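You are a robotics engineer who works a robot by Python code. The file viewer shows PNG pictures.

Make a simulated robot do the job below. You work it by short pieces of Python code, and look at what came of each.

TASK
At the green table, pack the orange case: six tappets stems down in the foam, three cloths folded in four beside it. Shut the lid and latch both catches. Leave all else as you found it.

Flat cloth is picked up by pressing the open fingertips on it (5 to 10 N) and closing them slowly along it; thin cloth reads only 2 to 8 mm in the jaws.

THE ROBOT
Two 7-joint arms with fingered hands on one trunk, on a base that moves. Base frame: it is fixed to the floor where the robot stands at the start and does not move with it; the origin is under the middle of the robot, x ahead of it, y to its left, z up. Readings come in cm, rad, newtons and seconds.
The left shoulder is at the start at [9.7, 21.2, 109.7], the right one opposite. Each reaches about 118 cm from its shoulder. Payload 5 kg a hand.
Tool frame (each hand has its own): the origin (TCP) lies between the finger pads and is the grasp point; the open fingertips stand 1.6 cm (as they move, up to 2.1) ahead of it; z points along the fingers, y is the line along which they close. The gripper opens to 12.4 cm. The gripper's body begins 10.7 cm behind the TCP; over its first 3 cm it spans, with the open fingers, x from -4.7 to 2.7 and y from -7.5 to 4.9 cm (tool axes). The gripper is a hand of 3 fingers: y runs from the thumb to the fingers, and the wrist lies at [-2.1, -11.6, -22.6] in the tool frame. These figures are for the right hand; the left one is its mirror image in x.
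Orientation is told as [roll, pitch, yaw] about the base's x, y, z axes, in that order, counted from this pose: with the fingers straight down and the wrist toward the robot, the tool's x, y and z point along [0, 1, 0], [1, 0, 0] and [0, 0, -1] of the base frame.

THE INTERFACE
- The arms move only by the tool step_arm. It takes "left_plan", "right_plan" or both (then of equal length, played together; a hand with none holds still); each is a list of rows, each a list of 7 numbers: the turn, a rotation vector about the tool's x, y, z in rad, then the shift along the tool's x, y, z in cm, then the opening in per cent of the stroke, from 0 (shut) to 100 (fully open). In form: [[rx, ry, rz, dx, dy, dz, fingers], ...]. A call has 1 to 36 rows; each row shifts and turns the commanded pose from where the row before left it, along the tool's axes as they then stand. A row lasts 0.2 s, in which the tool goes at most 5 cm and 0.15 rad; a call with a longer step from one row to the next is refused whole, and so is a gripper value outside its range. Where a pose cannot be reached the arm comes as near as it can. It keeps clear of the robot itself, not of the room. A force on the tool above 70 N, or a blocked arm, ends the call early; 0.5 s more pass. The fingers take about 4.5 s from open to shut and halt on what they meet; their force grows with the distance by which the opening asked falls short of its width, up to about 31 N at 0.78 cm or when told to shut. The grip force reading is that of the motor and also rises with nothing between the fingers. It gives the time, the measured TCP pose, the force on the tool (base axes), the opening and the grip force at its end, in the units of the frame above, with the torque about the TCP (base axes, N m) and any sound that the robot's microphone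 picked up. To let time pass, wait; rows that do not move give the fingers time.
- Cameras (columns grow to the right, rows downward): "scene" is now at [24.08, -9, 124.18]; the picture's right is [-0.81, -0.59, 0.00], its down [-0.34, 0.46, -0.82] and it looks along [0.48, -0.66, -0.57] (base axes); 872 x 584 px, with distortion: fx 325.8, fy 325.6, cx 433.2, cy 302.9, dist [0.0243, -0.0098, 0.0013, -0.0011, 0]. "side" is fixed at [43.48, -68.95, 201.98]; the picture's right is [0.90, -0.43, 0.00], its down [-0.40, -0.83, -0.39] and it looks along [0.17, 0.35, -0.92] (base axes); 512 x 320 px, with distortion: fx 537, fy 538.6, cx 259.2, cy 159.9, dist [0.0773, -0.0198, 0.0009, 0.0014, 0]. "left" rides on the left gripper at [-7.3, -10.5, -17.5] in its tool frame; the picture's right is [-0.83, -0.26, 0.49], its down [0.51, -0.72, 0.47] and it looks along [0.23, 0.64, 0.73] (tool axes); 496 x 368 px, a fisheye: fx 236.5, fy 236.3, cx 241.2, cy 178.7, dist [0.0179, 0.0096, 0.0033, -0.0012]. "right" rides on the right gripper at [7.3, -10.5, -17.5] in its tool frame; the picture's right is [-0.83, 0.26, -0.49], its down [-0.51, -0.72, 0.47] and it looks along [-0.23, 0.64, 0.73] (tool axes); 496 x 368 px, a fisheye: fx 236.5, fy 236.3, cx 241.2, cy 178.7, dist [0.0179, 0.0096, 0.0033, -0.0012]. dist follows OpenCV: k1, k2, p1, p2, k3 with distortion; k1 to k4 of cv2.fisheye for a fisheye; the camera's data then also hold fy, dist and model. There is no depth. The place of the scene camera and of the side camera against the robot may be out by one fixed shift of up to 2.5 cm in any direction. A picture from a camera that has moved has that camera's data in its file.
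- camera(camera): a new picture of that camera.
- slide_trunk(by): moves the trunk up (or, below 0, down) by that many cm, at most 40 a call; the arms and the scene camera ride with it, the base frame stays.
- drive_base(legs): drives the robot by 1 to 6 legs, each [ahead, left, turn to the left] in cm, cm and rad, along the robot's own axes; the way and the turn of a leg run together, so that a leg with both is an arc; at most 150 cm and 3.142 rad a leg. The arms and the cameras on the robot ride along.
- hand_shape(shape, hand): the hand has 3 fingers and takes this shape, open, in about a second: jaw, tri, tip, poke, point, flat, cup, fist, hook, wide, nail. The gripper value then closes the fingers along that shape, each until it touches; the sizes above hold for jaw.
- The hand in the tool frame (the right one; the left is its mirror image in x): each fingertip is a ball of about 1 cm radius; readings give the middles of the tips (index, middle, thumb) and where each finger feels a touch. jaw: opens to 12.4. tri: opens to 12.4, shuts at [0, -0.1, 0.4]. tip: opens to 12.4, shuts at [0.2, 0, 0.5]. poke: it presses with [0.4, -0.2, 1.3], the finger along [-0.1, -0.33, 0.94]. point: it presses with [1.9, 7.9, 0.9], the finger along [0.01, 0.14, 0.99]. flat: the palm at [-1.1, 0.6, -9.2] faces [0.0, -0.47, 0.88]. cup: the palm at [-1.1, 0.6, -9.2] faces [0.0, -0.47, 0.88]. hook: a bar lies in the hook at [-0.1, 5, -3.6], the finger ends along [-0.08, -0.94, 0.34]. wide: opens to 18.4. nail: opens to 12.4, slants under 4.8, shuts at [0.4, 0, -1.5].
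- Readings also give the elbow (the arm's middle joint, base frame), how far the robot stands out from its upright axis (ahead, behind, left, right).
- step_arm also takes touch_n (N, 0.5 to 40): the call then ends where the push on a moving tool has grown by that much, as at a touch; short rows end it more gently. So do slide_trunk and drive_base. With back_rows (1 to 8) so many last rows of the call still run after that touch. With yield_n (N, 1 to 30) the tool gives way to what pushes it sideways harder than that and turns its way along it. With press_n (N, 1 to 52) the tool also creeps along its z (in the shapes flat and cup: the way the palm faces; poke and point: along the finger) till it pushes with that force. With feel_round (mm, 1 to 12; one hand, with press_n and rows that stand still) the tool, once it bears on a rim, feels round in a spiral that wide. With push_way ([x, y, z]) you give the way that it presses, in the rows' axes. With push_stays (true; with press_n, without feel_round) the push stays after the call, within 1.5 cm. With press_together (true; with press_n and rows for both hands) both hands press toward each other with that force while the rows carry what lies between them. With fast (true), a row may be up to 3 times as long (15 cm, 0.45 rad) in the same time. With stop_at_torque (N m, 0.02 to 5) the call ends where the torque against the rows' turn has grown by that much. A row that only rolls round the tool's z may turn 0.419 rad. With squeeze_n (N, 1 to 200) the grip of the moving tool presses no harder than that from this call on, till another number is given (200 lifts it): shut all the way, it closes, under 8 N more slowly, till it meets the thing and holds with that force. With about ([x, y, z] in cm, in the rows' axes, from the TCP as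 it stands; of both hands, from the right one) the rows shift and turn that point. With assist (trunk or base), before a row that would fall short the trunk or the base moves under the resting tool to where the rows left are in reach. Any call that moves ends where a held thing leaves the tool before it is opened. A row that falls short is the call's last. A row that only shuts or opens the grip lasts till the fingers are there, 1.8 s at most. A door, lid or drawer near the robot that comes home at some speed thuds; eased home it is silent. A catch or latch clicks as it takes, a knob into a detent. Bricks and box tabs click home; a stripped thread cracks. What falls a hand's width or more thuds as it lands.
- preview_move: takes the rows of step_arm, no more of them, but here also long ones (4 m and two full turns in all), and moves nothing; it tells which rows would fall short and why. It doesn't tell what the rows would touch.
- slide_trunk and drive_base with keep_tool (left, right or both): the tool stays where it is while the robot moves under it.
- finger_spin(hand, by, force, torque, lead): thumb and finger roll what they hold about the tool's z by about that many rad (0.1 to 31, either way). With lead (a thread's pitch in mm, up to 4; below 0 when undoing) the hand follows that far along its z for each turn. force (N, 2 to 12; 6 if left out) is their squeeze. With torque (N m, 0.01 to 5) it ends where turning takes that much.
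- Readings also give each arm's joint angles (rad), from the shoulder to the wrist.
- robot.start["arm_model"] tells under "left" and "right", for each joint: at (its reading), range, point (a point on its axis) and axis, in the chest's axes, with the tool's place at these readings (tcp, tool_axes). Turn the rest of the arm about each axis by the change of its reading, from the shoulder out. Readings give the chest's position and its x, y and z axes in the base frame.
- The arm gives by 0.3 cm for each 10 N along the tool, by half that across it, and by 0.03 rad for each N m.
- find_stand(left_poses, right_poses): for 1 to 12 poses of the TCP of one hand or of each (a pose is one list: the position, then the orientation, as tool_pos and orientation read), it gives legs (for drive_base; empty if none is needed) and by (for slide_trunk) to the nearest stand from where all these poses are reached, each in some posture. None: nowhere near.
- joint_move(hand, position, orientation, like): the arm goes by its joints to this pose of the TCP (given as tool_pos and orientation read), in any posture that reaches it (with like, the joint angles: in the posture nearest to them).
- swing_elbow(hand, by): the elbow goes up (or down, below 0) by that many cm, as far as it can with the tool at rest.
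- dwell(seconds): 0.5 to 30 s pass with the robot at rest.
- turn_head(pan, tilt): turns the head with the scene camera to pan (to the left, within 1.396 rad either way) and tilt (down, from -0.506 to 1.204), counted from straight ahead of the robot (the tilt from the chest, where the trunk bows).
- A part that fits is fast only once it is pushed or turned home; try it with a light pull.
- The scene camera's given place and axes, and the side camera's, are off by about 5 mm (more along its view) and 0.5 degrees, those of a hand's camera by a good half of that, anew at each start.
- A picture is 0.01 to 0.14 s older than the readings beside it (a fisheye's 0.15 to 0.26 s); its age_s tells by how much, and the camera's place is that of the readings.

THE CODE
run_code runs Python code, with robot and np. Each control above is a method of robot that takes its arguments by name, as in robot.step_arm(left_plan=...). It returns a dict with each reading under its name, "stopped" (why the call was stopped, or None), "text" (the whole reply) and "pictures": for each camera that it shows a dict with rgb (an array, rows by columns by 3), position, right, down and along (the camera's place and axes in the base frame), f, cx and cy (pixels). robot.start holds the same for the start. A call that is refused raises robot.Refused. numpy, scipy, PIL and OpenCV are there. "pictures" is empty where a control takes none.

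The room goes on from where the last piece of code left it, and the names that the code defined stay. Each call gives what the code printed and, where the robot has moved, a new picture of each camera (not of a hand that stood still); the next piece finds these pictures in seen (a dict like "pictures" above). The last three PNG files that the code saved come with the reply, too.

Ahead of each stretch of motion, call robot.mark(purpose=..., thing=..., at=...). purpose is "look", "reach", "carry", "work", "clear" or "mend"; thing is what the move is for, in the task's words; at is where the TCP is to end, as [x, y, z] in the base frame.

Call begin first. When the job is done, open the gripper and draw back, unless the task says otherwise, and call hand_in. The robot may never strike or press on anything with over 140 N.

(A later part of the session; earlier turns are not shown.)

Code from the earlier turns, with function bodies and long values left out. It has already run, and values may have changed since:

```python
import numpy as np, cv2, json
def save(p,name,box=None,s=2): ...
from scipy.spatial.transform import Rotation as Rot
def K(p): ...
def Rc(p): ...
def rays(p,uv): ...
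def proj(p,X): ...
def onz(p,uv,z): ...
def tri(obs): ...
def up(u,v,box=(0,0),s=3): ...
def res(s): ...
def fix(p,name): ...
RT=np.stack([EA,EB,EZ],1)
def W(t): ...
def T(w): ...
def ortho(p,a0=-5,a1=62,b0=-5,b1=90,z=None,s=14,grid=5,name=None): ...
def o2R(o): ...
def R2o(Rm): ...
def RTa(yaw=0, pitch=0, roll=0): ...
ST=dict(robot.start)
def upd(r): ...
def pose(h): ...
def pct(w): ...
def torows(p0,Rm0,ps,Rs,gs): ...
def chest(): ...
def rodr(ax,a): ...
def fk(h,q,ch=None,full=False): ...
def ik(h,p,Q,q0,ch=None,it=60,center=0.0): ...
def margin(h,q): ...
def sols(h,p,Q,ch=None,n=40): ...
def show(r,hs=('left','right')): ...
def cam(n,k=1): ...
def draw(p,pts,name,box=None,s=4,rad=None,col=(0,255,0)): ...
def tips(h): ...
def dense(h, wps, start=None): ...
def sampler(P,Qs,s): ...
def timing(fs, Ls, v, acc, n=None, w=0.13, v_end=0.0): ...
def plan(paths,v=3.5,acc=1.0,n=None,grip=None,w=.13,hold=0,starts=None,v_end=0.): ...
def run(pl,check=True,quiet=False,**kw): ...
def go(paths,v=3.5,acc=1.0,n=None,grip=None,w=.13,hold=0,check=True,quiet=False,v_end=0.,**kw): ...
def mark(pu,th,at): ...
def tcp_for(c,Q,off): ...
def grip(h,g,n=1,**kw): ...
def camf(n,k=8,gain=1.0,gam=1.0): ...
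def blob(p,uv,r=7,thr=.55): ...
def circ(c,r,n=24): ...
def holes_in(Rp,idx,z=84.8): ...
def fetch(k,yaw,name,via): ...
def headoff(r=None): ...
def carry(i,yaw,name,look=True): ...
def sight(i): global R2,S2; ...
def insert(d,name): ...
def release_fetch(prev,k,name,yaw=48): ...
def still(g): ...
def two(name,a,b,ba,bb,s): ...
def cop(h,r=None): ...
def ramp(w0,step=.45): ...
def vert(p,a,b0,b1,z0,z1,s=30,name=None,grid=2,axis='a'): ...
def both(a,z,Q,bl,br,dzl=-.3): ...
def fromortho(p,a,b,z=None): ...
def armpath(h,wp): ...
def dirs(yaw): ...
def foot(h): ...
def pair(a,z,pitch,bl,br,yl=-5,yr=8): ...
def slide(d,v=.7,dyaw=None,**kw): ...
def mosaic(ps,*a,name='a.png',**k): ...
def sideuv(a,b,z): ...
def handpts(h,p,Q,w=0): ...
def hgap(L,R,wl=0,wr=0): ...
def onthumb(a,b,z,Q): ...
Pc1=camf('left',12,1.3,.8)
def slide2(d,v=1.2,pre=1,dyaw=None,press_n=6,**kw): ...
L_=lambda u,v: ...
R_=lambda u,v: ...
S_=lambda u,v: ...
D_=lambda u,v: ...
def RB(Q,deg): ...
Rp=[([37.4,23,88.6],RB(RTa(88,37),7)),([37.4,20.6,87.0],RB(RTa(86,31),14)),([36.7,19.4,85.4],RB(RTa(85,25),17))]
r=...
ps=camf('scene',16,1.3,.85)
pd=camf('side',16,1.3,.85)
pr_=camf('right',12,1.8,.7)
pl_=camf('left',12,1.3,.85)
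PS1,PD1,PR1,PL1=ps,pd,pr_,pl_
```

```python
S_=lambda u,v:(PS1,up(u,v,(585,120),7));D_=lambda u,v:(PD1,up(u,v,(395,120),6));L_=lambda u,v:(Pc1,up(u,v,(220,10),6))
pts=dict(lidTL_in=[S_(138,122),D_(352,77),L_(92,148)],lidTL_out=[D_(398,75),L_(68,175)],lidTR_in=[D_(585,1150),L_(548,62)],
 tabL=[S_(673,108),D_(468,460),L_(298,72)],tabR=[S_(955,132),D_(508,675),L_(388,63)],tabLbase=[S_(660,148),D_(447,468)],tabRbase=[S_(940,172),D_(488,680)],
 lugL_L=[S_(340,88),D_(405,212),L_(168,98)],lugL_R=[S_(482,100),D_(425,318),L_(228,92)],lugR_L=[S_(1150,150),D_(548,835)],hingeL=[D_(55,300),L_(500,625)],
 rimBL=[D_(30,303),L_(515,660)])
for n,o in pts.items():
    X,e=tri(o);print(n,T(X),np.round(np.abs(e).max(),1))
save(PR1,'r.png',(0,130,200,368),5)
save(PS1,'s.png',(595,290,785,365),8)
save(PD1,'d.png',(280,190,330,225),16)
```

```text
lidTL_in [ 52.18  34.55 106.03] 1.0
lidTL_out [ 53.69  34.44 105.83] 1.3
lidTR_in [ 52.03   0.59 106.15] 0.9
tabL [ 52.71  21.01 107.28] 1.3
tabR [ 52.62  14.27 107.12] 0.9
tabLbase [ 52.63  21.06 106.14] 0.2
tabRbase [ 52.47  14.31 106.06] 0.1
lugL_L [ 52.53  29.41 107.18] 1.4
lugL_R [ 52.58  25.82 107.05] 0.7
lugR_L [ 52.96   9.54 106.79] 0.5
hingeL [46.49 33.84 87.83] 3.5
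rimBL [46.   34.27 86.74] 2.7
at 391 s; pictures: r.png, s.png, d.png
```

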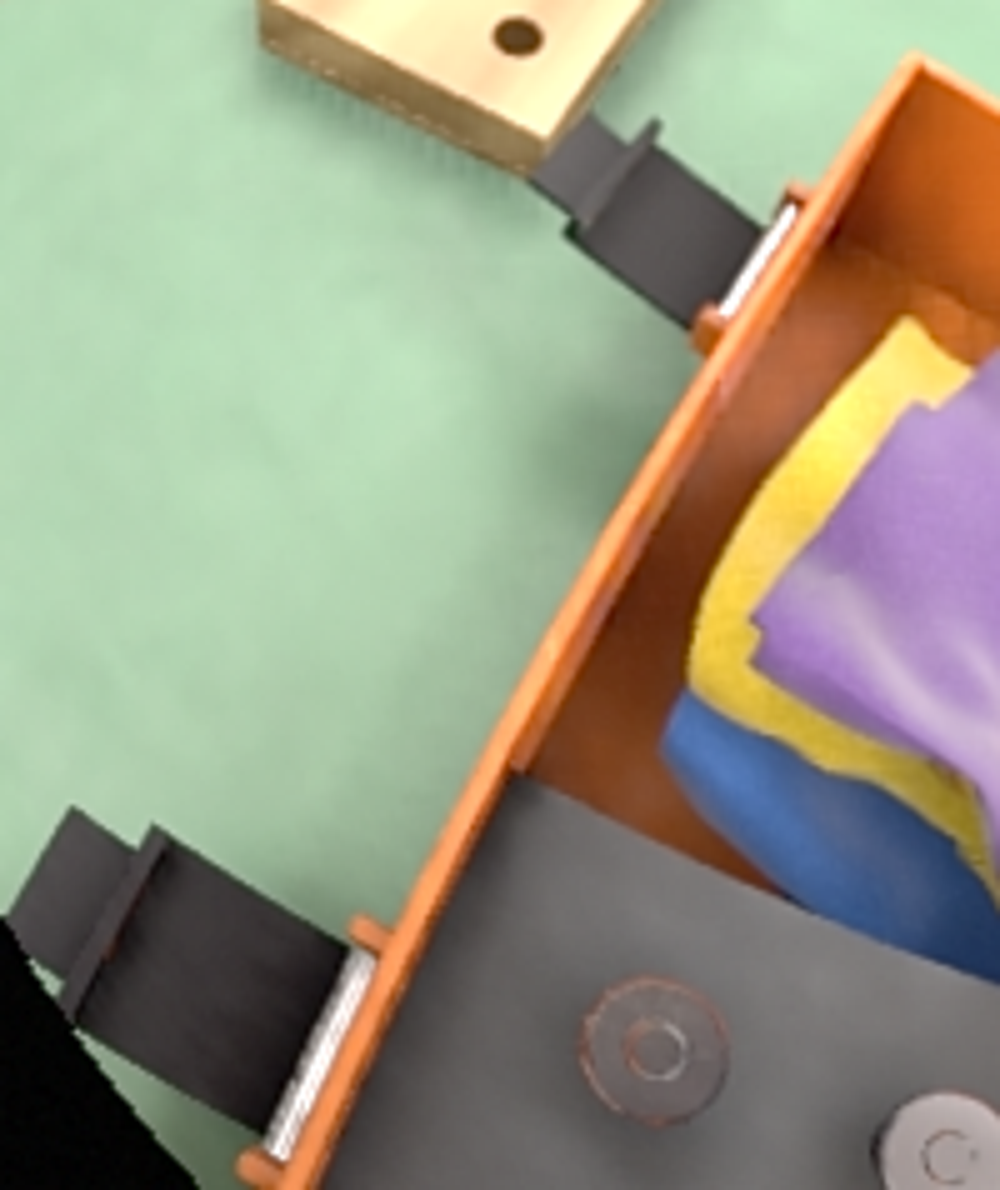

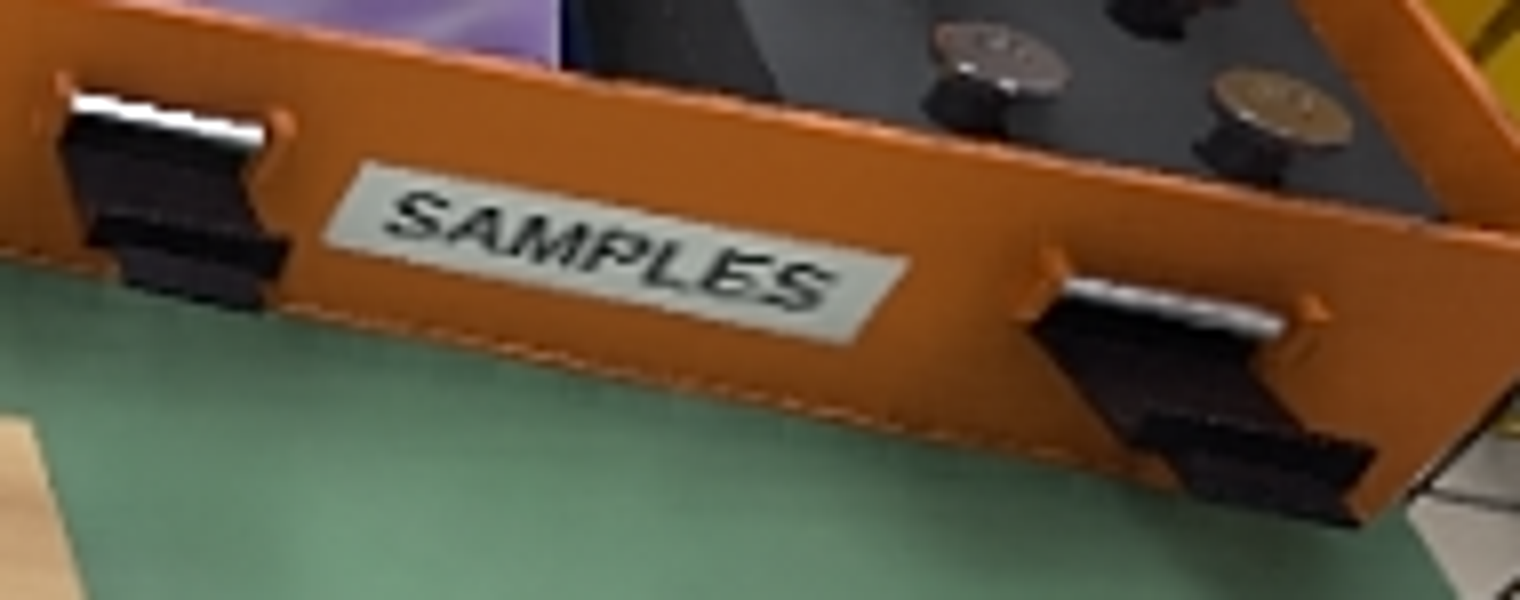

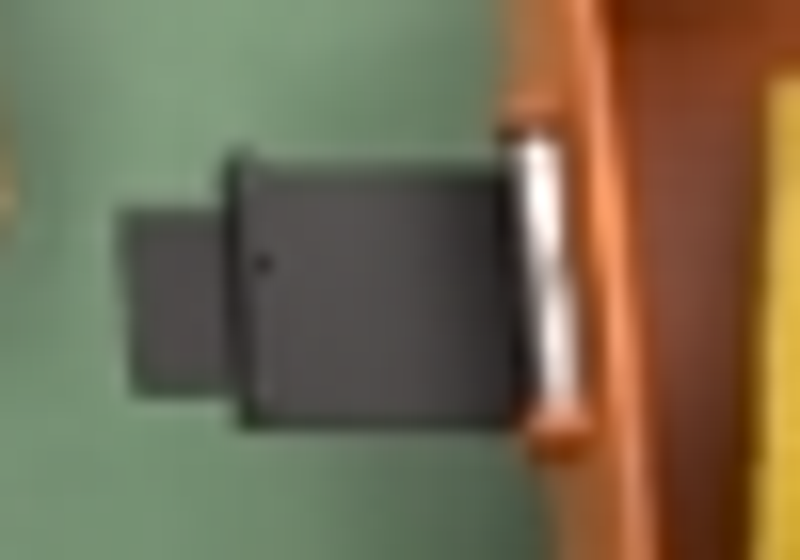

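```python
S_=lambda u,v:(PS1,up(u,v,(595,290),8));D_=lambda u,v:(PD1,up(u,v,(280,190),16));R_=lambda u,v:(PR1,up(u,v,(0,130),5));L_=lambda u,v:(Pc1,up(u,v,(220,10),6))
pts=dict(L_pinL=[S_(72,103),D_(535,135),R_(790,212)],L_pinR=[S_(263,140),D_(562,408),R_(728,312)],
 L_hookL=[S_(100,212),D_(238,148),R_(658,120)],L_hookR=[S_(292,242),R_(582,228),L_(1345,530)],
 L_plateR=[S_(280,280),D_(240,428),R_(563,235)],L_tipL=[S_(120,283),D_(118,208),R_(590,110),L_(1420,585)],L_tipR=[S_(262,310),D_(133,395),R_(528,183),L_(1412,548)],
 R_pinL=[S_(1068,287),R_(362,955)],R_pinR=[S_(1282,328),R_(278,1155)],R_hookL=[S_(1148,412),R_(165,838)],R_tipL=[S_(1190,498),R_(72,808)],R_tipR=[S_(1358,525),R_(5,918)],R_plL=[S_(1130,445),R_(153,825)],
 rimFL=[R_(918,57),L_(1152,572)])
for n,o in pts.items():
    X,e=tri(o);print(n,T(X),np.round(np.abs(e).max(),1))
print(ST['trunk travel left (down, up)'],ST['chest position'])
save(PR1,'r.png',(260,250,340,368),8)
```

```text
L_pinL [26.26 29.87 83.63] 0.7
L_pinR [26.25 25.84 83.67] 1.7
L_hookL [21.92 29.8  84.03] 0.9
L_hookR [22.01 25.86 84.05] 0.9
L_plateR [21.7  25.85 83.17] 0.7
L_tipL [20.17 29.28 83.53] 1.1
L_tipR [20.16 26.4  83.52] 1.4
R_pinL [26.02  9.64 83.45] 1.8
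R_pinR [26.11  5.6  83.34] 1.8
R_hookL [21.92  9.63 83.7 ] 2.0
R_tipL [20.02  9.18 83.22] 2.9
R_tipR [19.95  6.64 83.45] 1.6
R_plL [21.47  9.75 83.11] 2.4
rimFL [26.86 34.65 86.46] 0.5
[-28.5, 27.9] [8.07, -0.0, 110.67]
at 391 s; pictures: r.png
```

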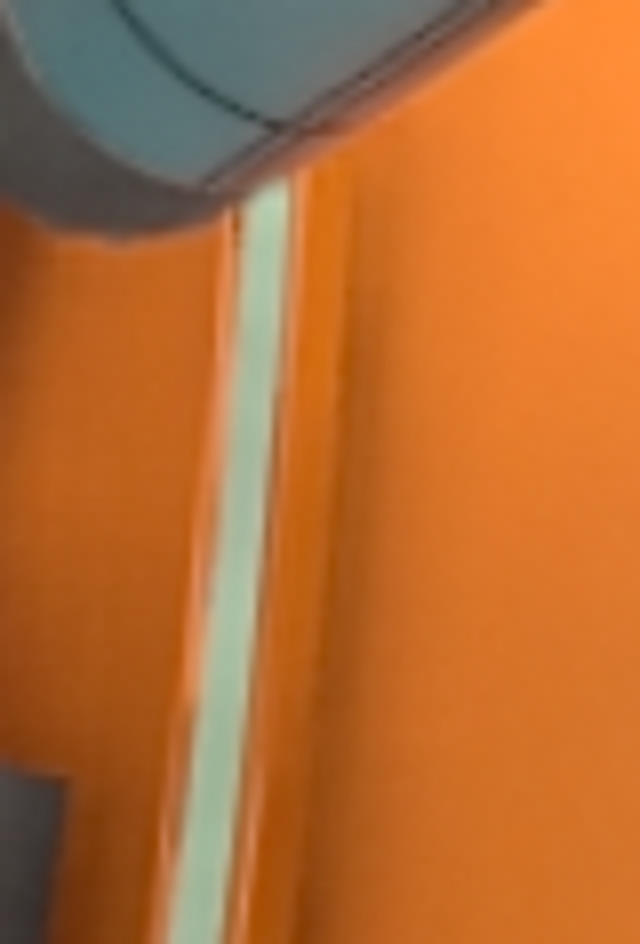

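```python
HA,HZ=46.9,86.85
def lidpt(phi,r,n,b=17.65):
    f=np.radians(phi);return np.array([HA-r*np.cos(f)+n*np.sin(f),b,HZ+r*np.sin(f)+n*np.cos(f)])
def tolid(X,phi):
    f=np.radians(phi);da,dz=X[0]-HA,X[2]-HZ;return np.array([-da*np.cos(f)+dz*np.sin(f),da*np.sin(f)+dz*np.cos(f)])
def thoff(w): return np.array([0,-1.15-w/2,.36])
def byth(X,Q,w): return (tcp_for(X,Q,thoff(w)),Q)
arc=[(105,17.5,-1.1,20),(95,18.3,-1.5,20),(85,19.2,-1.6,20),(70,19.8,-1.1,22),(50,19.9,-1,30),(30,19.9,-1,42),(14,20,-1,52),(8,21.1,-.5,55),(0,21.2,-.5,55)]
for yaw in (10,20,30):
    print('yaw',yaw)
    wp=[([38,21,101],RTa(65,12)),([45,19,111],RTa(yaw+15,18))]+[byth(lidpt(f,r,n,17.2),RTa(yaw,p),2.7) for f,r,n,p in arc]
    wp+=[byth([21,7.65,82.1],RTa(yaw+10,55),8.5),byth([24.3,7.65,88.6],RTa(yaw+10,55),8.5)]
    armpath('right',wp)
armpath('left',[([12,60,95],RTa(-30,30)),byth([21,27.8,82.1],RTa(-20,55),8.5),byth([24.3,27.8,88.6],RTa(-20,55),8.5),([31,23,90],RTa(-25,25))])
```

```text
yaw 10
[ 38  21 101] [ 1.68  1.12 -0.57  1.45  1.71 -1.32 -0.54] 0.0 elb [ -2.6  -11.72 101.03] wrist [ 33.16   5.58 120.65]
[ 45  19 111] [ 1.87  1.12 -0.67  1.53  1.17 -1.22  0.22] 0.0 elb [ -1.43 -11.16 104.9 ] wrist [ 29.6    9.46 128.87]
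[ 52.56  17.59 105.23] [ 1.84  1.05 -0.74  1.42  0.88 -1.14  0.44] 0.0 elb [  0.51  -8.26 102.99] wrist [ 34.61  12.26 122.46]
[ 49.19  17.59 106.4 ] [ 1.82  1.1  -0.73  1.53  0.89 -1.18  0.5 ] 0.0 elb [ -1.01 -10.36 103.35] wrist [ 31.24  12.26 123.63]
[ 45.82  17.59 107.03] [ 1.8   1.16 -0.71  1.64  0.9  -1.21  0.56] 0.0 elb [ -2.66 -12.41 103.73] wrist [ 27.88  12.26 124.26]
[ 41.24  17.58 106.35] [ 1.72  1.26 -0.69  1.8   0.89 -1.18  0.67] 0.0 elb [ -6.02 -15.91 104.21] wrist [ 22.71  12.14 122.92]
[ 35.3   17.54 103.01] [ 1.52  1.45 -0.68  2.05  0.71 -0.99  0.97] 0.0 elb [-12.93 -21.44 106.78] wrist [ 14.68  11.74 116.75]
[30.76 17.48 97.87] [ 1.32  1.63 -0.79  2.24  0.15 -0.84  1.53] 0.001 elb [-18.21 -24.35 111.26] wrist [  7.78  11.26 106.88]
[28.49 17.42 92.91] [ 1.24  1.64 -0.95  2.28 -0.38 -0.93  1.92] 0.0 elb [-18.55 -24.52 111.03] wrist [ 4.33 10.99 97.67]
[27.06 17.4  91.55] [ 1.21  1.64 -1.    2.3  -0.52 -1.    2.01] 0.0 elb [-18.59 -24.54 110.86] wrist [ 2.69 10.93 94.99]
[26.82 17.4  88.6 ] [ 1.18  1.61 -1.04  2.28 -0.59 -1.02  2.05] 0.0 elb [-17.96 -24.27 109.58] wrist [ 2.45 10.93 92.05]
[23.63  8.61 86.73] [ 1.13  1.85 -1.2   2.19 -1.07 -0.87  2.61] 0.0 elb [-23.59 -25.55 118.73] wrist [ 0.76 -1.99 90.18]
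[26.93  8.61 93.23] [ 1.18  1.89 -1.08  2.18 -0.95 -0.73  2.58] 0.0 elb [-24.91 -25.55 120.52] wrist [ 4.05 -1.99 96.68]
yaw 20
[ 38  21 101] [ 1.68  1.12 -0.57  1.45  1.71 -1.32 -0.54] 0.0 elb [ -2.6  -11.72 101.03] wrist [ 33.16   5.58 120.65]
[ 45  19 111] [ 1.86  1.11 -0.63  1.46  1.33 -1.21 -0.02] 0.0 elb [ -1.1  -10.71 104.58] wrist [ 31.49   6.94 128.87]
[ 52.46  17.96 105.23] [ 1.83  1.05 -0.7   1.37  1.05 -1.08  0.21] 0.001 elb [  0.35  -8.43 102.76] wrist [ 35.69   9.62 122.47]
[ 49.09  17.96 106.4 ] [ 1.8   1.11 -0.69  1.48  1.06 -1.11  0.28] 0.0 elb [ -1.29 -10.66 103.1 ] wrist [ 32.34   9.6  123.63]
[ 45.72  17.96 107.03] [ 1.77  1.17 -0.67  1.59  1.07 -1.13  0.34] 0.0 elb [ -3.09 -12.84 103.49] wrist [ 28.97   9.6  124.26]
[ 41.15  17.95 106.35] [ 1.68  1.27 -0.65  1.76  1.07 -1.07  0.46] 0.0 elb [ -6.76 -16.57 104.12] wrist [ 23.84   9.38 122.92]
[ 35.21  17.88 103.01] [ 1.45  1.5  -0.63  2.    0.9  -0.79  0.77] 0.0 elb [-14.46 -22.42 107.87] wrist [ 15.91   8.58 116.75]
[30.69 17.75 97.87] [ 1.37  1.69 -0.86  2.18  0.14 -0.57  1.54] 0.0 elb [-20.09 -25.06 113.15] wrist [  9.14   7.64 106.88]
[28.43 17.63 92.91] [ 1.42  1.69 -1.14  2.23 -0.54 -0.69  2.08] 0.0 elb [-20.62 -25.33 112.34] wrist [ 5.76  7.1  97.67]
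[27.01 17.59 91.55] [ 1.4   1.69 -1.21  2.24 -0.7  -0.76  2.19] 0.0 elb [-20.73 -25.38 112.22] wrist [ 4.13  6.99 94.99]
[26.77 17.59 88.6 ] [ 1.38  1.67 -1.25  2.22 -0.78 -0.8   2.23] 0.0 elb [-19.91 -25.1  111.19] wrist [ 3.89  6.99 92.05]
[23.43  9.05 86.73] [ 1.37  1.84 -1.39  2.11 -1.39 -0.7   2.87] 0.0 elb [-25.68 -26.53 116.78] wrist [ 2.73 -5.36 90.18]
[26.73  9.05 93.23] [ 1.43  1.86 -1.28  2.1  -1.33 -0.54  2.89] 0.0 elb [-26.69 -26.66 117.6 ] wrist [ 6.04 -5.35 96.68]
yaw 30
[ 38  21 101] [ 1.68  1.12 -0.57  1.45  1.71 -1.32 -0.54] 0.0 elb [ -2.6  -11.72 101.03] wrist [ 33.16   5.58 120.65]
[ 45  19 111] [ 1.86  1.08 -0.6   1.36  1.47 -1.26 -0.25] 0.0 elb [ -0.23  -9.56 104.37] wrist [ 33.79   4.77 128.87]
[ 52.29  18.31 105.23] [ 1.82  1.03 -0.66  1.3   1.24 -1.07 -0.05] 0.001 elb [  0.66  -7.93 102.55] wrist [ 37.23   7.18 122.48]
[ 48.93  18.31 106.4 ] [ 1.79  1.1  -0.64  1.42  1.24 -1.09  0.03] 0.0 elb [ -1.08 -10.32 102.78] wrist [ 33.88   7.17 123.63]
[ 45.56  18.31 107.03] [ 1.75  1.16 -0.63  1.53  1.25 -1.1   0.1 ] 0.0 elb [ -2.99 -12.66 103.11] wrist [ 30.52   7.17 124.26]
[ 40.98  18.29 106.35] [ 1.65  1.27 -0.6   1.7   1.27 -1.02  0.2 ] 0.0 elb [ -6.88 -16.61 103.72] wrist [ 25.43   6.85 122.92]
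[ 35.06  18.19 103.01] [ 1.38  1.52 -0.57  1.94  1.18 -0.65  0.46] 0.0 elb [-15.17 -22.84 108.37] wrist [ 17.67   5.69 116.75]
[30.57 18.01 97.87] [ 1.58  1.7  -1.07  2.11  0.24 -0.31  1.39] 0.0 elb [-21.16 -25.53 112.54] wrist [ 11.1    4.31 106.88]
[28.34 17.83 92.91] [ 1.92  1.71 -1.61  2.15 -0.78 -0.42  2.26] 0.0 elb [-22.59 -26.15 110.19] wrist [ 7.84  3.52 97.66]
[26.92 17.77 91.55] [ 1.93  1.72 -1.68  2.17 -0.96 -0.5   2.4 ] 0.0 elb [-23.05 -26.31 110.  ] wrist [ 6.23  3.35 94.99]
[26.69 17.77 88.6 ] [ 1.91  1.69 -1.74  2.15 -1.05 -0.56  2.46] 0.0 elb [-22.16 -26.   109.6 ] wrist [ 6.    3.36 92.05]
[23.15  9.45 86.73] [ 1.08  1.86 -1.15  2.02 -1.7  -0.76  2.98] 0.224 elb [-23.35 -25.29 119.55] wrist [ 5.28 -8.35 90.29]
[26.45  9.45 93.23] [ 0.69  2.02 -0.79  2.   -1.58 -0.85  2.98] 0.319 elb [-20.09 -21.08 128.19] wrist [ 8.59 -8.36 96.9 ]
[12 60 95] [ 1.54  0.7  -0.79  2.12  1.01 -0.94  0.26] 0.0 elb [-36.04  97.06  88.25] wrist [ -5.38  72.5  108.74]
[23.63 26.84 86.73] [ 1.17 -0.04 -0.97  1.82 -0.26 -0.66  0.63] 0.0 elb [-28.32  63.92  69.77] wrist [ 0.76 37.44 90.18]
[26.93 26.84 93.23] [ 1.3  -0.08 -0.94  1.78 -0.16 -0.73  0.61] 0.0 elb [-23.03  64.06  73.85] wrist [ 4.06 37.44 96.68]
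[31 23 90] [ 1.63 -0.18 -1.01  1.48  0.39 -1.09  0.47] 0.0 elb [-12.88  63.14  86.32] wrist [ 13.75  33.4  105.55]
at 391 s; pictures: none, as the robot has not moved
```

```python
Rp=[([38,21,101],RTa(65,12)),([44.5,19,110],RTa(28,18)),([51.3,17.6,110],RTa(10,20))]
mark('reach','lid',[51.3,17.6,110])
r=go({'right':Rp},v=3.2,acc=.8,grip={'right':pct(4.5)},v_end=.5)
ps=camf('scene',6,1.3,.85);pd=camf('side',8,1.3,.85);pr_=camf('right',6,1.3,.85)
save(pr_,'r.png',(100,120,360,368),4);save(ps,'s.png',(590,60,810,200),6);save(pd,'d.png',(295,150,435,320),6)
```

```text
rows 15
t 394.8 stopped: None
right T [ 51.33  17.61 109.96] z [ 0.33  0.06 -0.94] y [0.93 0.17 0.34] F [-0.68  0.58 -0.3 ] open 4.29 grip 0.0 q [ 1.89  1.03 -0.69  1.43  0.88 -1.23  0.41] elb [  1.26  -7.48 104.11]
   right joints allow a turn about the tool's z of : [2.443, -1.745]
at 395 s; pictures: scene, right, side, r.png, s.png, d.png
```

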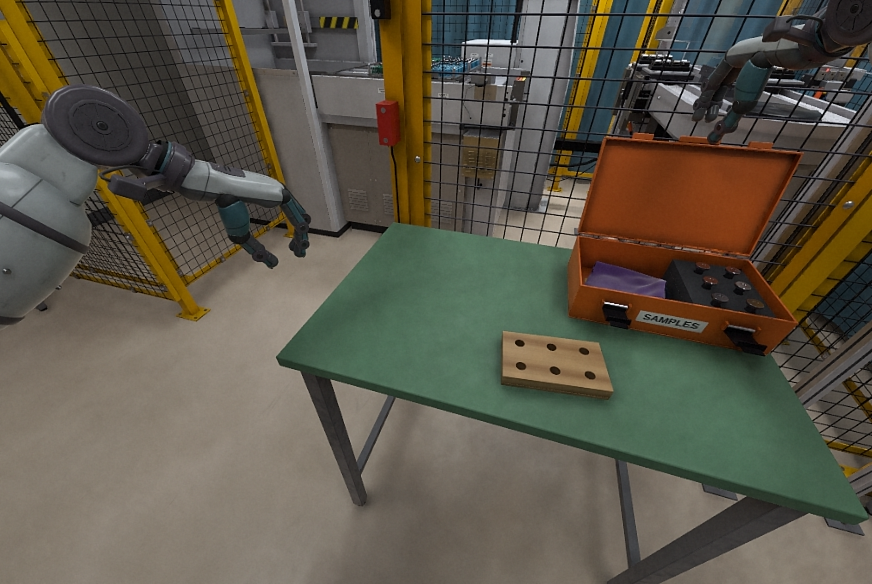

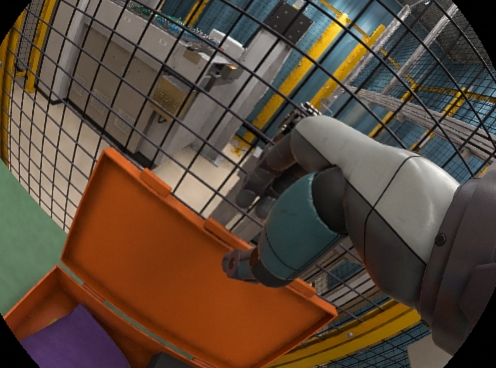

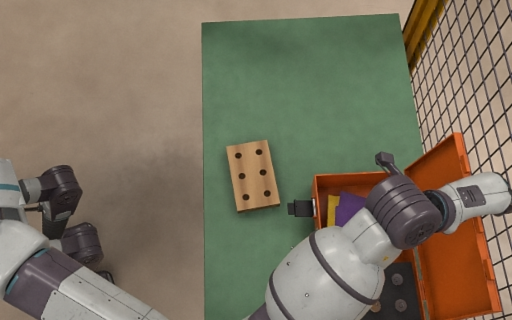

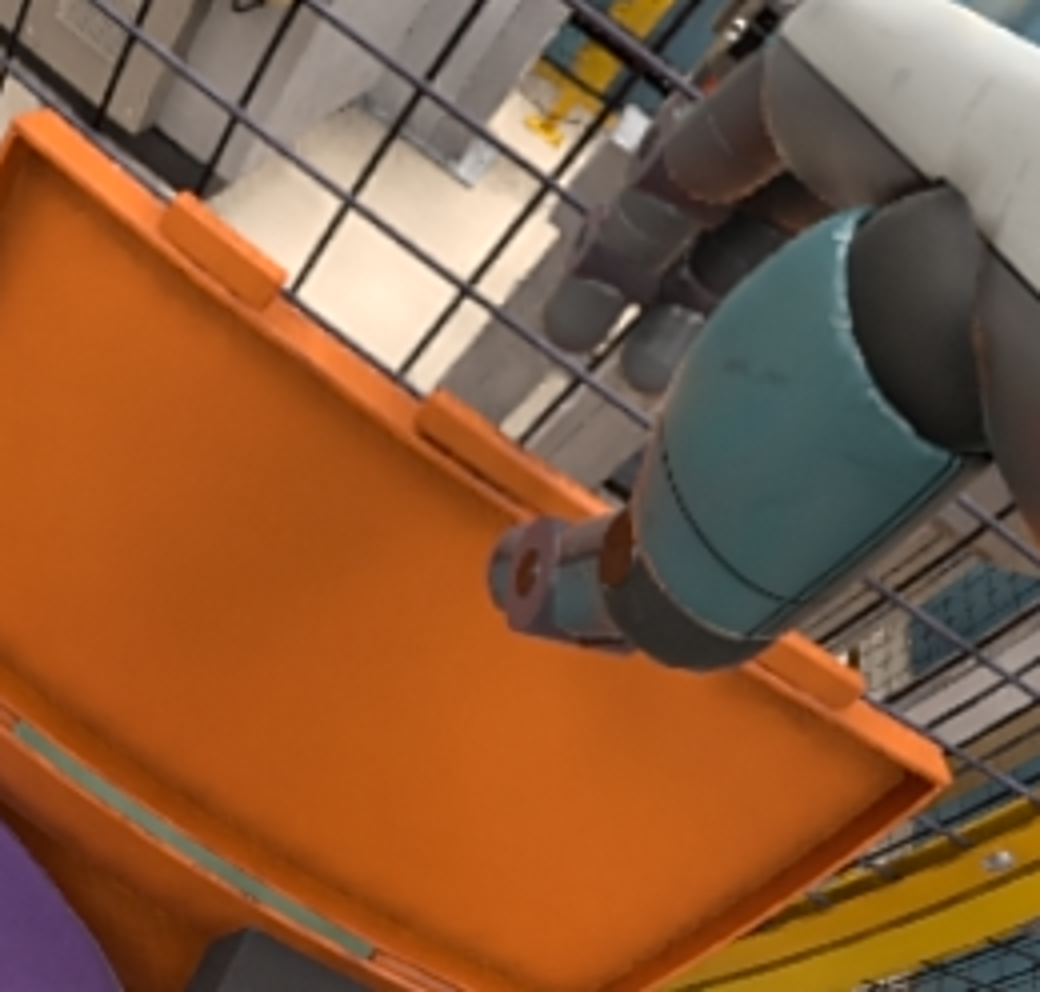

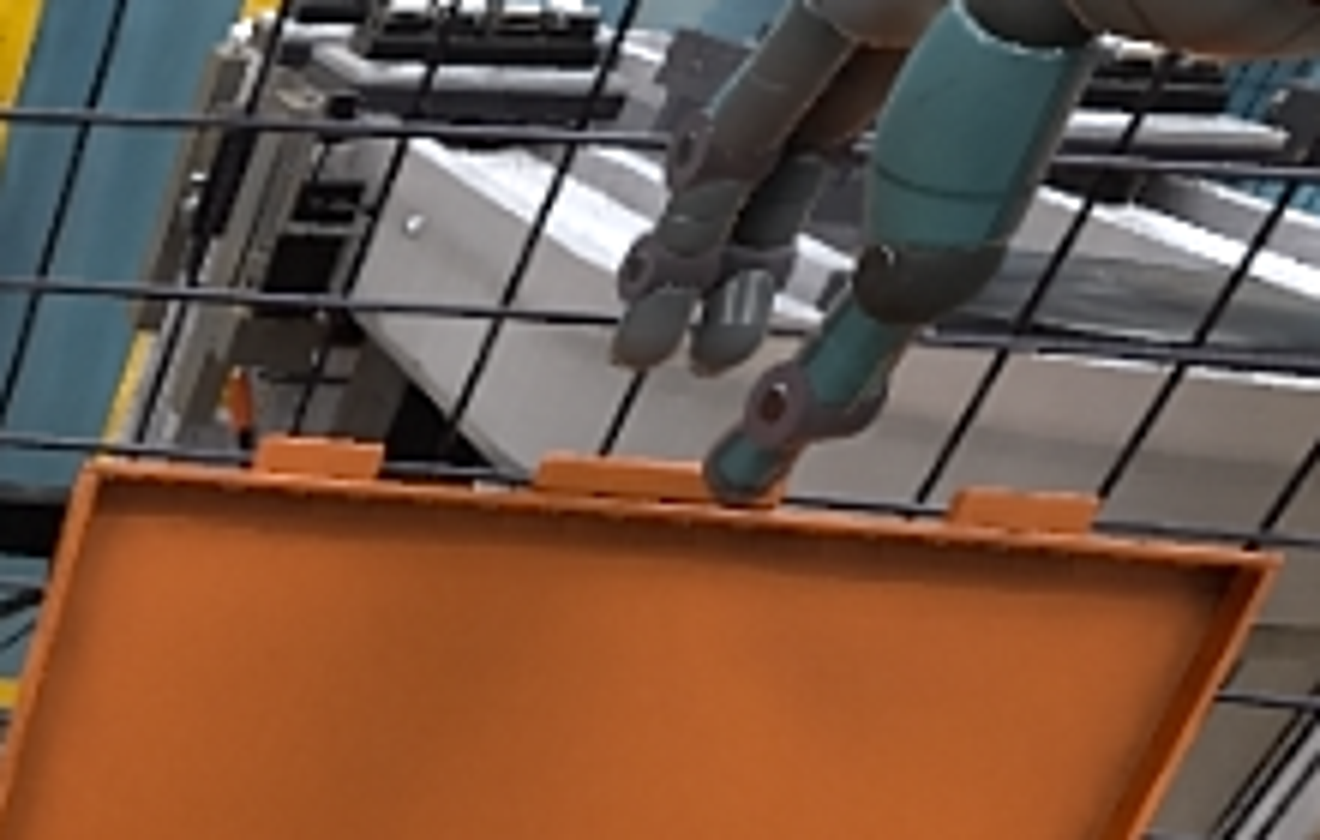

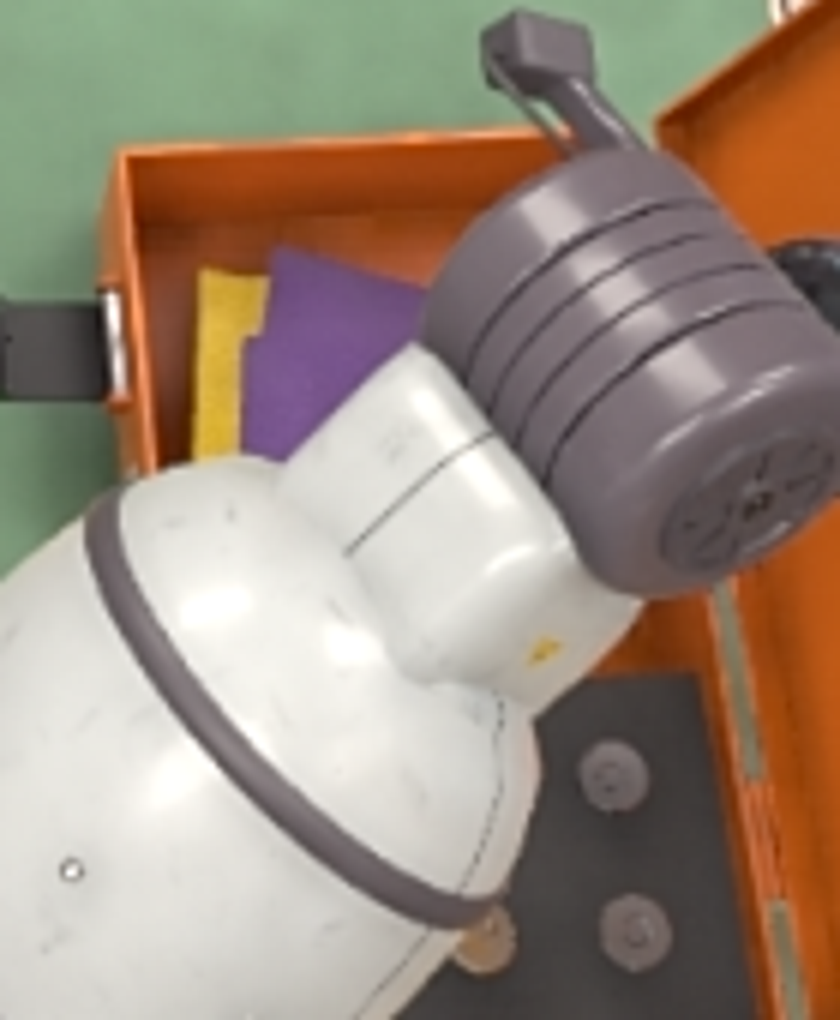

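```python
pr2=camf('right',12,2.2,.75);ps2=camf('scene',16,1.6,.8)
save(pr2,'r.png',(0,255,200,368),7);save(ps2,'s.png',(565,235,800,335),6)
R_=lambda u,v:(pr_,up(u,v,(100,120),4));S_=lambda u,v:(ps,up(u,v,(590,60),6));D_=lambda u,v:(PD1,up(u,v,(395,120),6))
for n,o in dict(TL=[R_(15,125),S_(85,465),D_(352,77)],TR=[R_(950,782),S_(1282,560),D_(585,1150)],tabL=[R_(420,405),S_(543,457),D_(468,460)],TLo=[R_(48,108),D_(398,75)]).items():
    X,e=tri(o);print(n,T(X),np.round(np.abs(e).max(),1),tolid(T(X),105.2))
# rays from hand camera only, at known b
def onb(p,uv,b):
    d=rays(p,uv)[0];o=T(p['position']);dt=RT.T@d;return o+dt*(b-o[1])/dt[1]
print(onb(*R_(15,125),34.55),onb(*R_(950,782),.55))
print(T(tips('right')))
```

```text
TL [ 52.54  34.57 105.82] 1.9 [19.79  0.47]
TR [ 52.14   0.6  105.87] 2.1 [19.73  0.07]
tabL [ 52.89  20.97 106.83] 3.4 [20.85  0.54]
TLo [ 53.9   34.43 105.88] 1.2 [20.2   1.76]
[ 52.99  34.55 105.39] [ 51.77   0.55 106.16]
[[ 54.33  18.99 110.61]
 [ 54.8   16.74 110.64]
 [ 48.36  17.05 108.45]]
at 395 s; pictures: r.png, s.png
```

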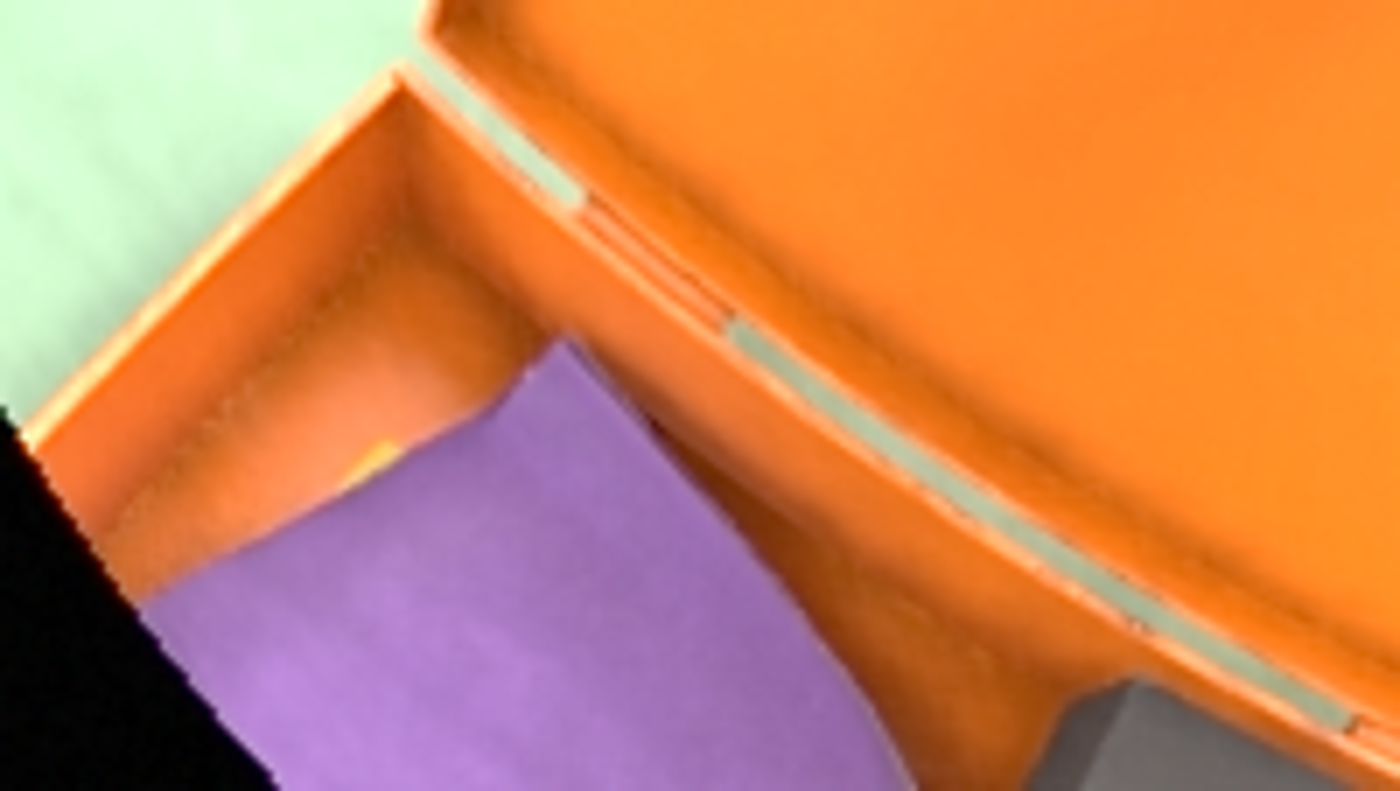

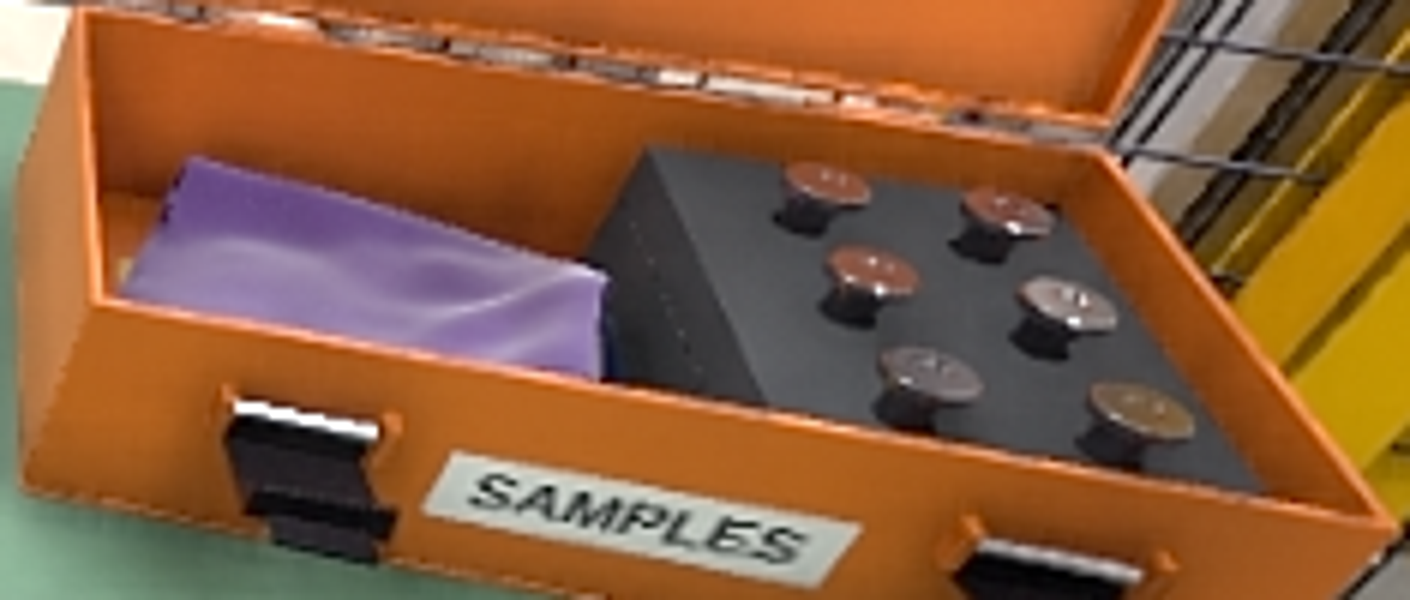

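```python
X,e=tri([(pr2,up(565,338,(0,255),7)),(ps2,up(192,157,(565,235),6))]);print('F',T(X),e)
HA,HZ=47.0,86.65
W0=2.8
def arcp(f,r,n,p): return byth(lidpt(f,r,n,17.2),RTa(10,p),W0)
s0=arcp(105,17.4,-1.1,20);print(s0[0])
mark('reach','lid',s0[0])
r=go({'right':[([52.3,17.6,108],RTa(10,20)),(s0[0]+[-.1,0,0],s0[1])]},v=1.3,acc=.5,grip={'right':lambda u:pct(4.4) if u<.55 else pct(W0)},touch_n=4,v_end=.3)
print(tolid(T(tips('right'))[0],105.2),tolid(T(tips('right'))[2],105.2))
if not r['stopped']:
    Rp=[arcp(95,18.3,-1.5,20),arcp(85,19.2,-1.6,20),arcp(72,19.8,-1.2,22)]
    mark('work','lid',Rp[-1][0])
    r=go({'right':Rp},v=1.0,acc=.3,touch_n=7,v_end=.3)
ps=camf('scene',4,1.3,.85);pr_=camf('right',4,1.3,.85);pl_=camf('left',4,1.3,.85)
save(pr_,'r.png',(100,120,360,368),4);save(ps,'s.png',(590,60,850,290),4)
```

```text
F [45.85 28.9  80.98] [array([-0.3, -0.5]), array([0.4, 0.2])]
[ 52.68  17.59 104.95]
rows 7
t 397.4 stopped: None
right T [ 52.63  17.62 104.91] z [ 0.33  0.06 -0.94] y [0.93 0.16 0.34] F [-0.51  0.44 -0.2 ] open 2.72 grip 0.0 q [ 1.82  1.04 -0.71  1.42  0.86 -1.15  0.44] elb [  0.62  -7.99 102.42]
   right joints allow a turn about the tool's z of : [2.443, -1.745]
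[20.02  2.75] [17.43 -1.25]
rows 14
t 402.5 stopped: None
right T [ 41.98  17.59 106.32] z [ 0.37  0.07 -0.93] y [0.91 0.16 0.38] F [-0.94  0.69 -0.7 ] open 2.81 grip 0.0 q [ 1.69  1.24 -0.66  1.78  0.88 -1.18  0.65] elb [ -5.54 -15.31 103.59]
   right joints allow a turn about the tool's z of : [1.222, -3.316]
at 403 s; pictures: scene, right, side, r.png, s.png
```

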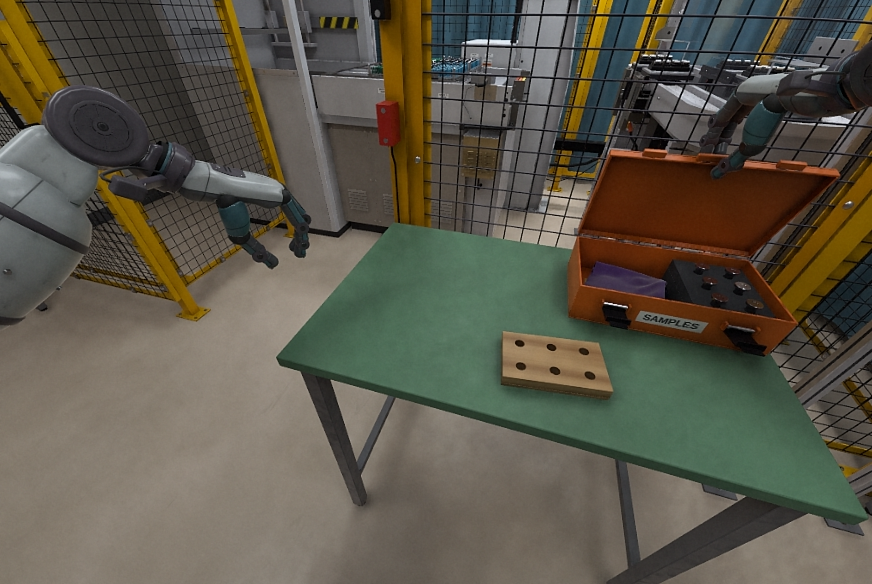

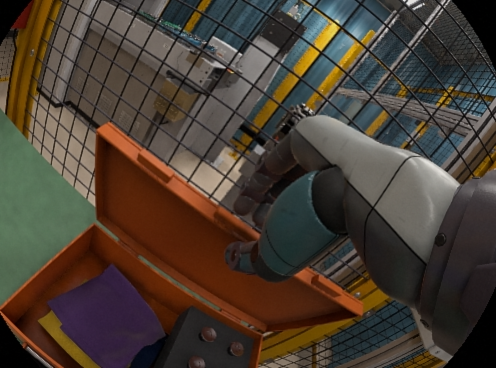

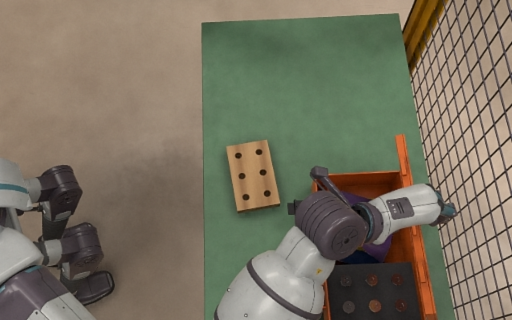

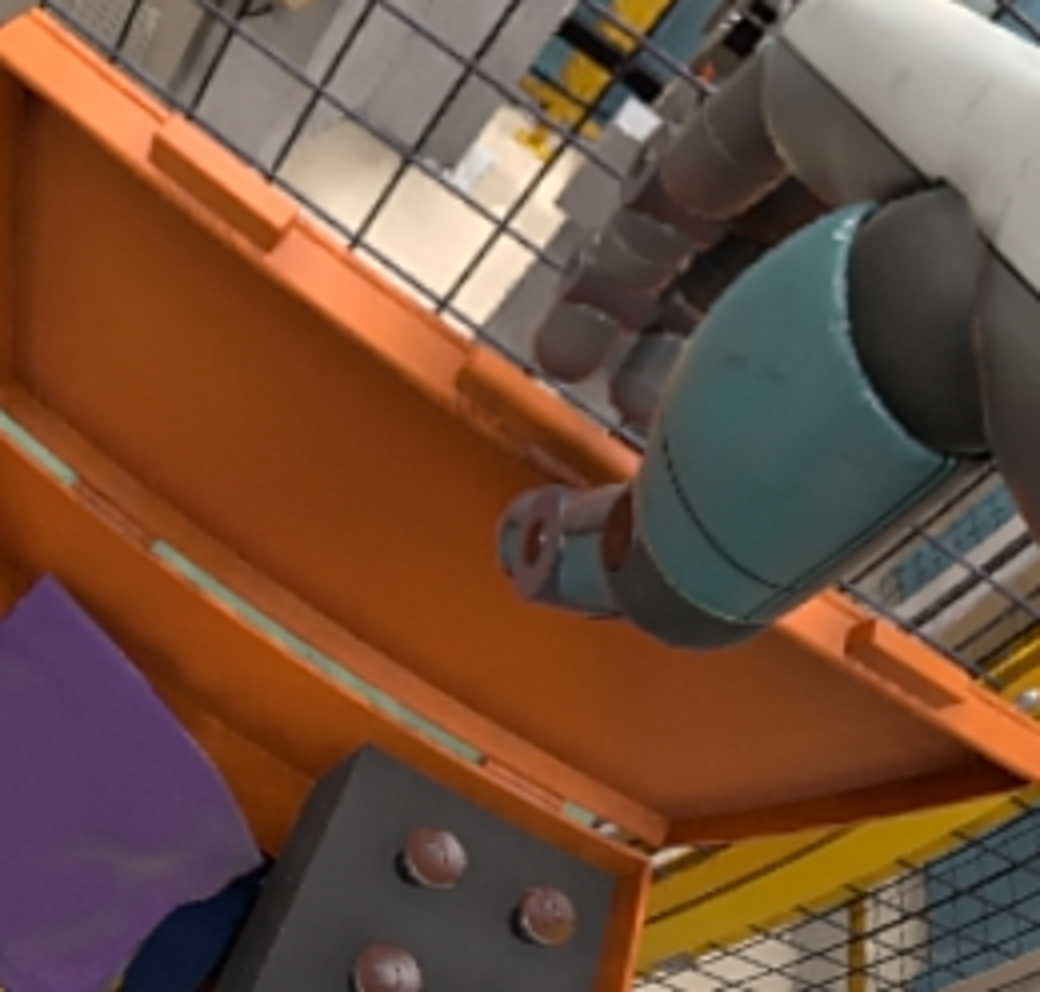

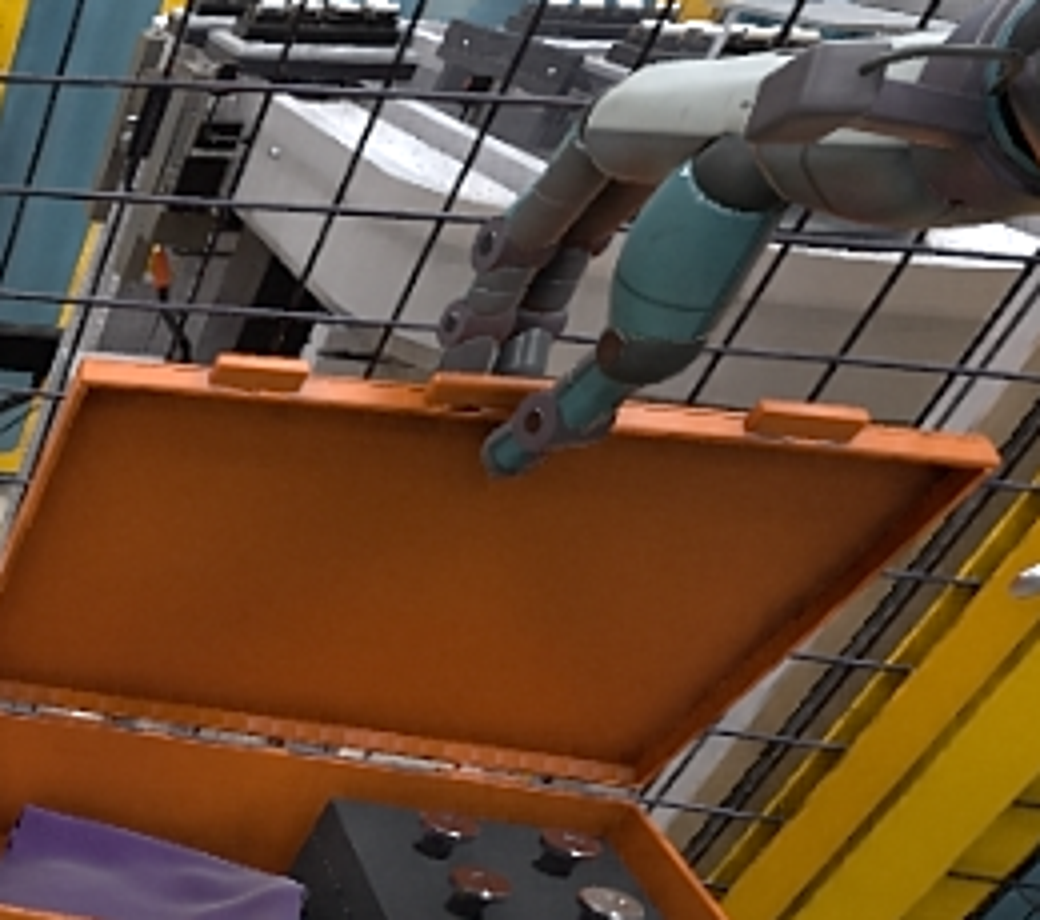

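```python
pd=camf('side',6,1.3,.85)
R_=lambda u,v:(pr_,up(u,v,(100,120),4));S_=lambda u,v:(ps,up(u,v,(590,60),4))
save(pd,'d.png',(385,125,425,180),14)
for n,o in dict(TL=[(pr_,(97.0,131.0)),S_(80,385)],TR=[(pr_,(363.0,314.0)),S_(1000,467)]).items():
    X,e=tri(o);X=T(X);ph=np.degrees(np.arctan2(X[2]-HZ,HA-X[0]));print(n,X,e,ph,np.hypot(X[2]-HZ,HA-X[0]))
print([tolid(x,ph) for x in T(tips('right'))], ST['right_ft_force'],ST['right_torque'])
```

```text
TL [ 41.52  34.51 105.43] [array([-0.1,  0.5]), array([-0.1, -0.3])] 73.7258439572892 19.565765359894687
TR [ 40.89   0.39 105.56] [array([-3.,  0.]), array([ 3.1, -1.4])] 72.10512519734161 19.875819106248837
[array([19.97,  3.46]), array([19.88,  3.89]), array([19.68, -1.18])] [-0.6, 1.0, -0.7] [-0.09, -0.15, -0.13]
at 403 s; pictures: d.png
```

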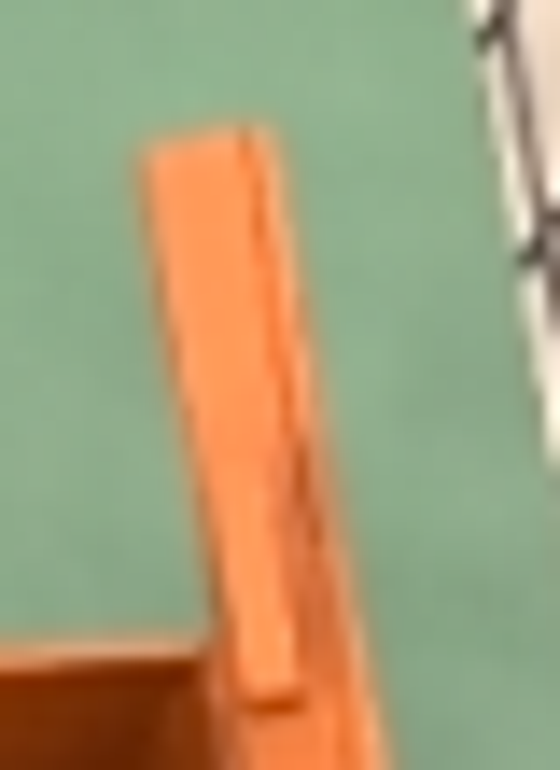

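```python
HA,HZ=46.8,86.55
Rp=[arcp(60,19.7,-1.05,26),arcp(48,19.7,-1.05,32),arcp(36,19.7,-1.05,39),arcp(24,19.8,-1.05,46),arcp(13,19.9,-1.05,52)]
mark('work','lid',Rp[-1][0])
r=go({'right':Rp},v=1.4,acc=.3,v_end=.2)
print(T(tips('right')))
ps=camf('scene',6,1.3,.85);pr_=camf('right',6,1.5,.8);pl_=camf('left',6,1.3,.85)
save(pr_,'r.png',(60,120,360,368),4);save(ps,'s.png',(560,200,850,370),5)
```

```text
rows 19
t 406.7 stopped: None
right T [28.44 17.43 92.24] z [ 0.78  0.14 -0.61] y [0.6  0.11 0.79] F [-1.29  0.76 -2.1 ] open 2.77 grip 0.2 q [ 1.19  1.64 -0.93  2.28 -0.41 -0.94  1.94] elb [-18.32 -24.42 110.99]
   right_touch : [None, None, [0.0, -1.76, -0.49]]
   right joints allow a turn about the tool's z of : [1.92, -5.411]
[[30.11 18.52 93.75]
 [30.52 16.26 93.81]
 [27.21 17.24 90.03]]
at 407 s; pictures: scene, right, side, r.png, s.png
```

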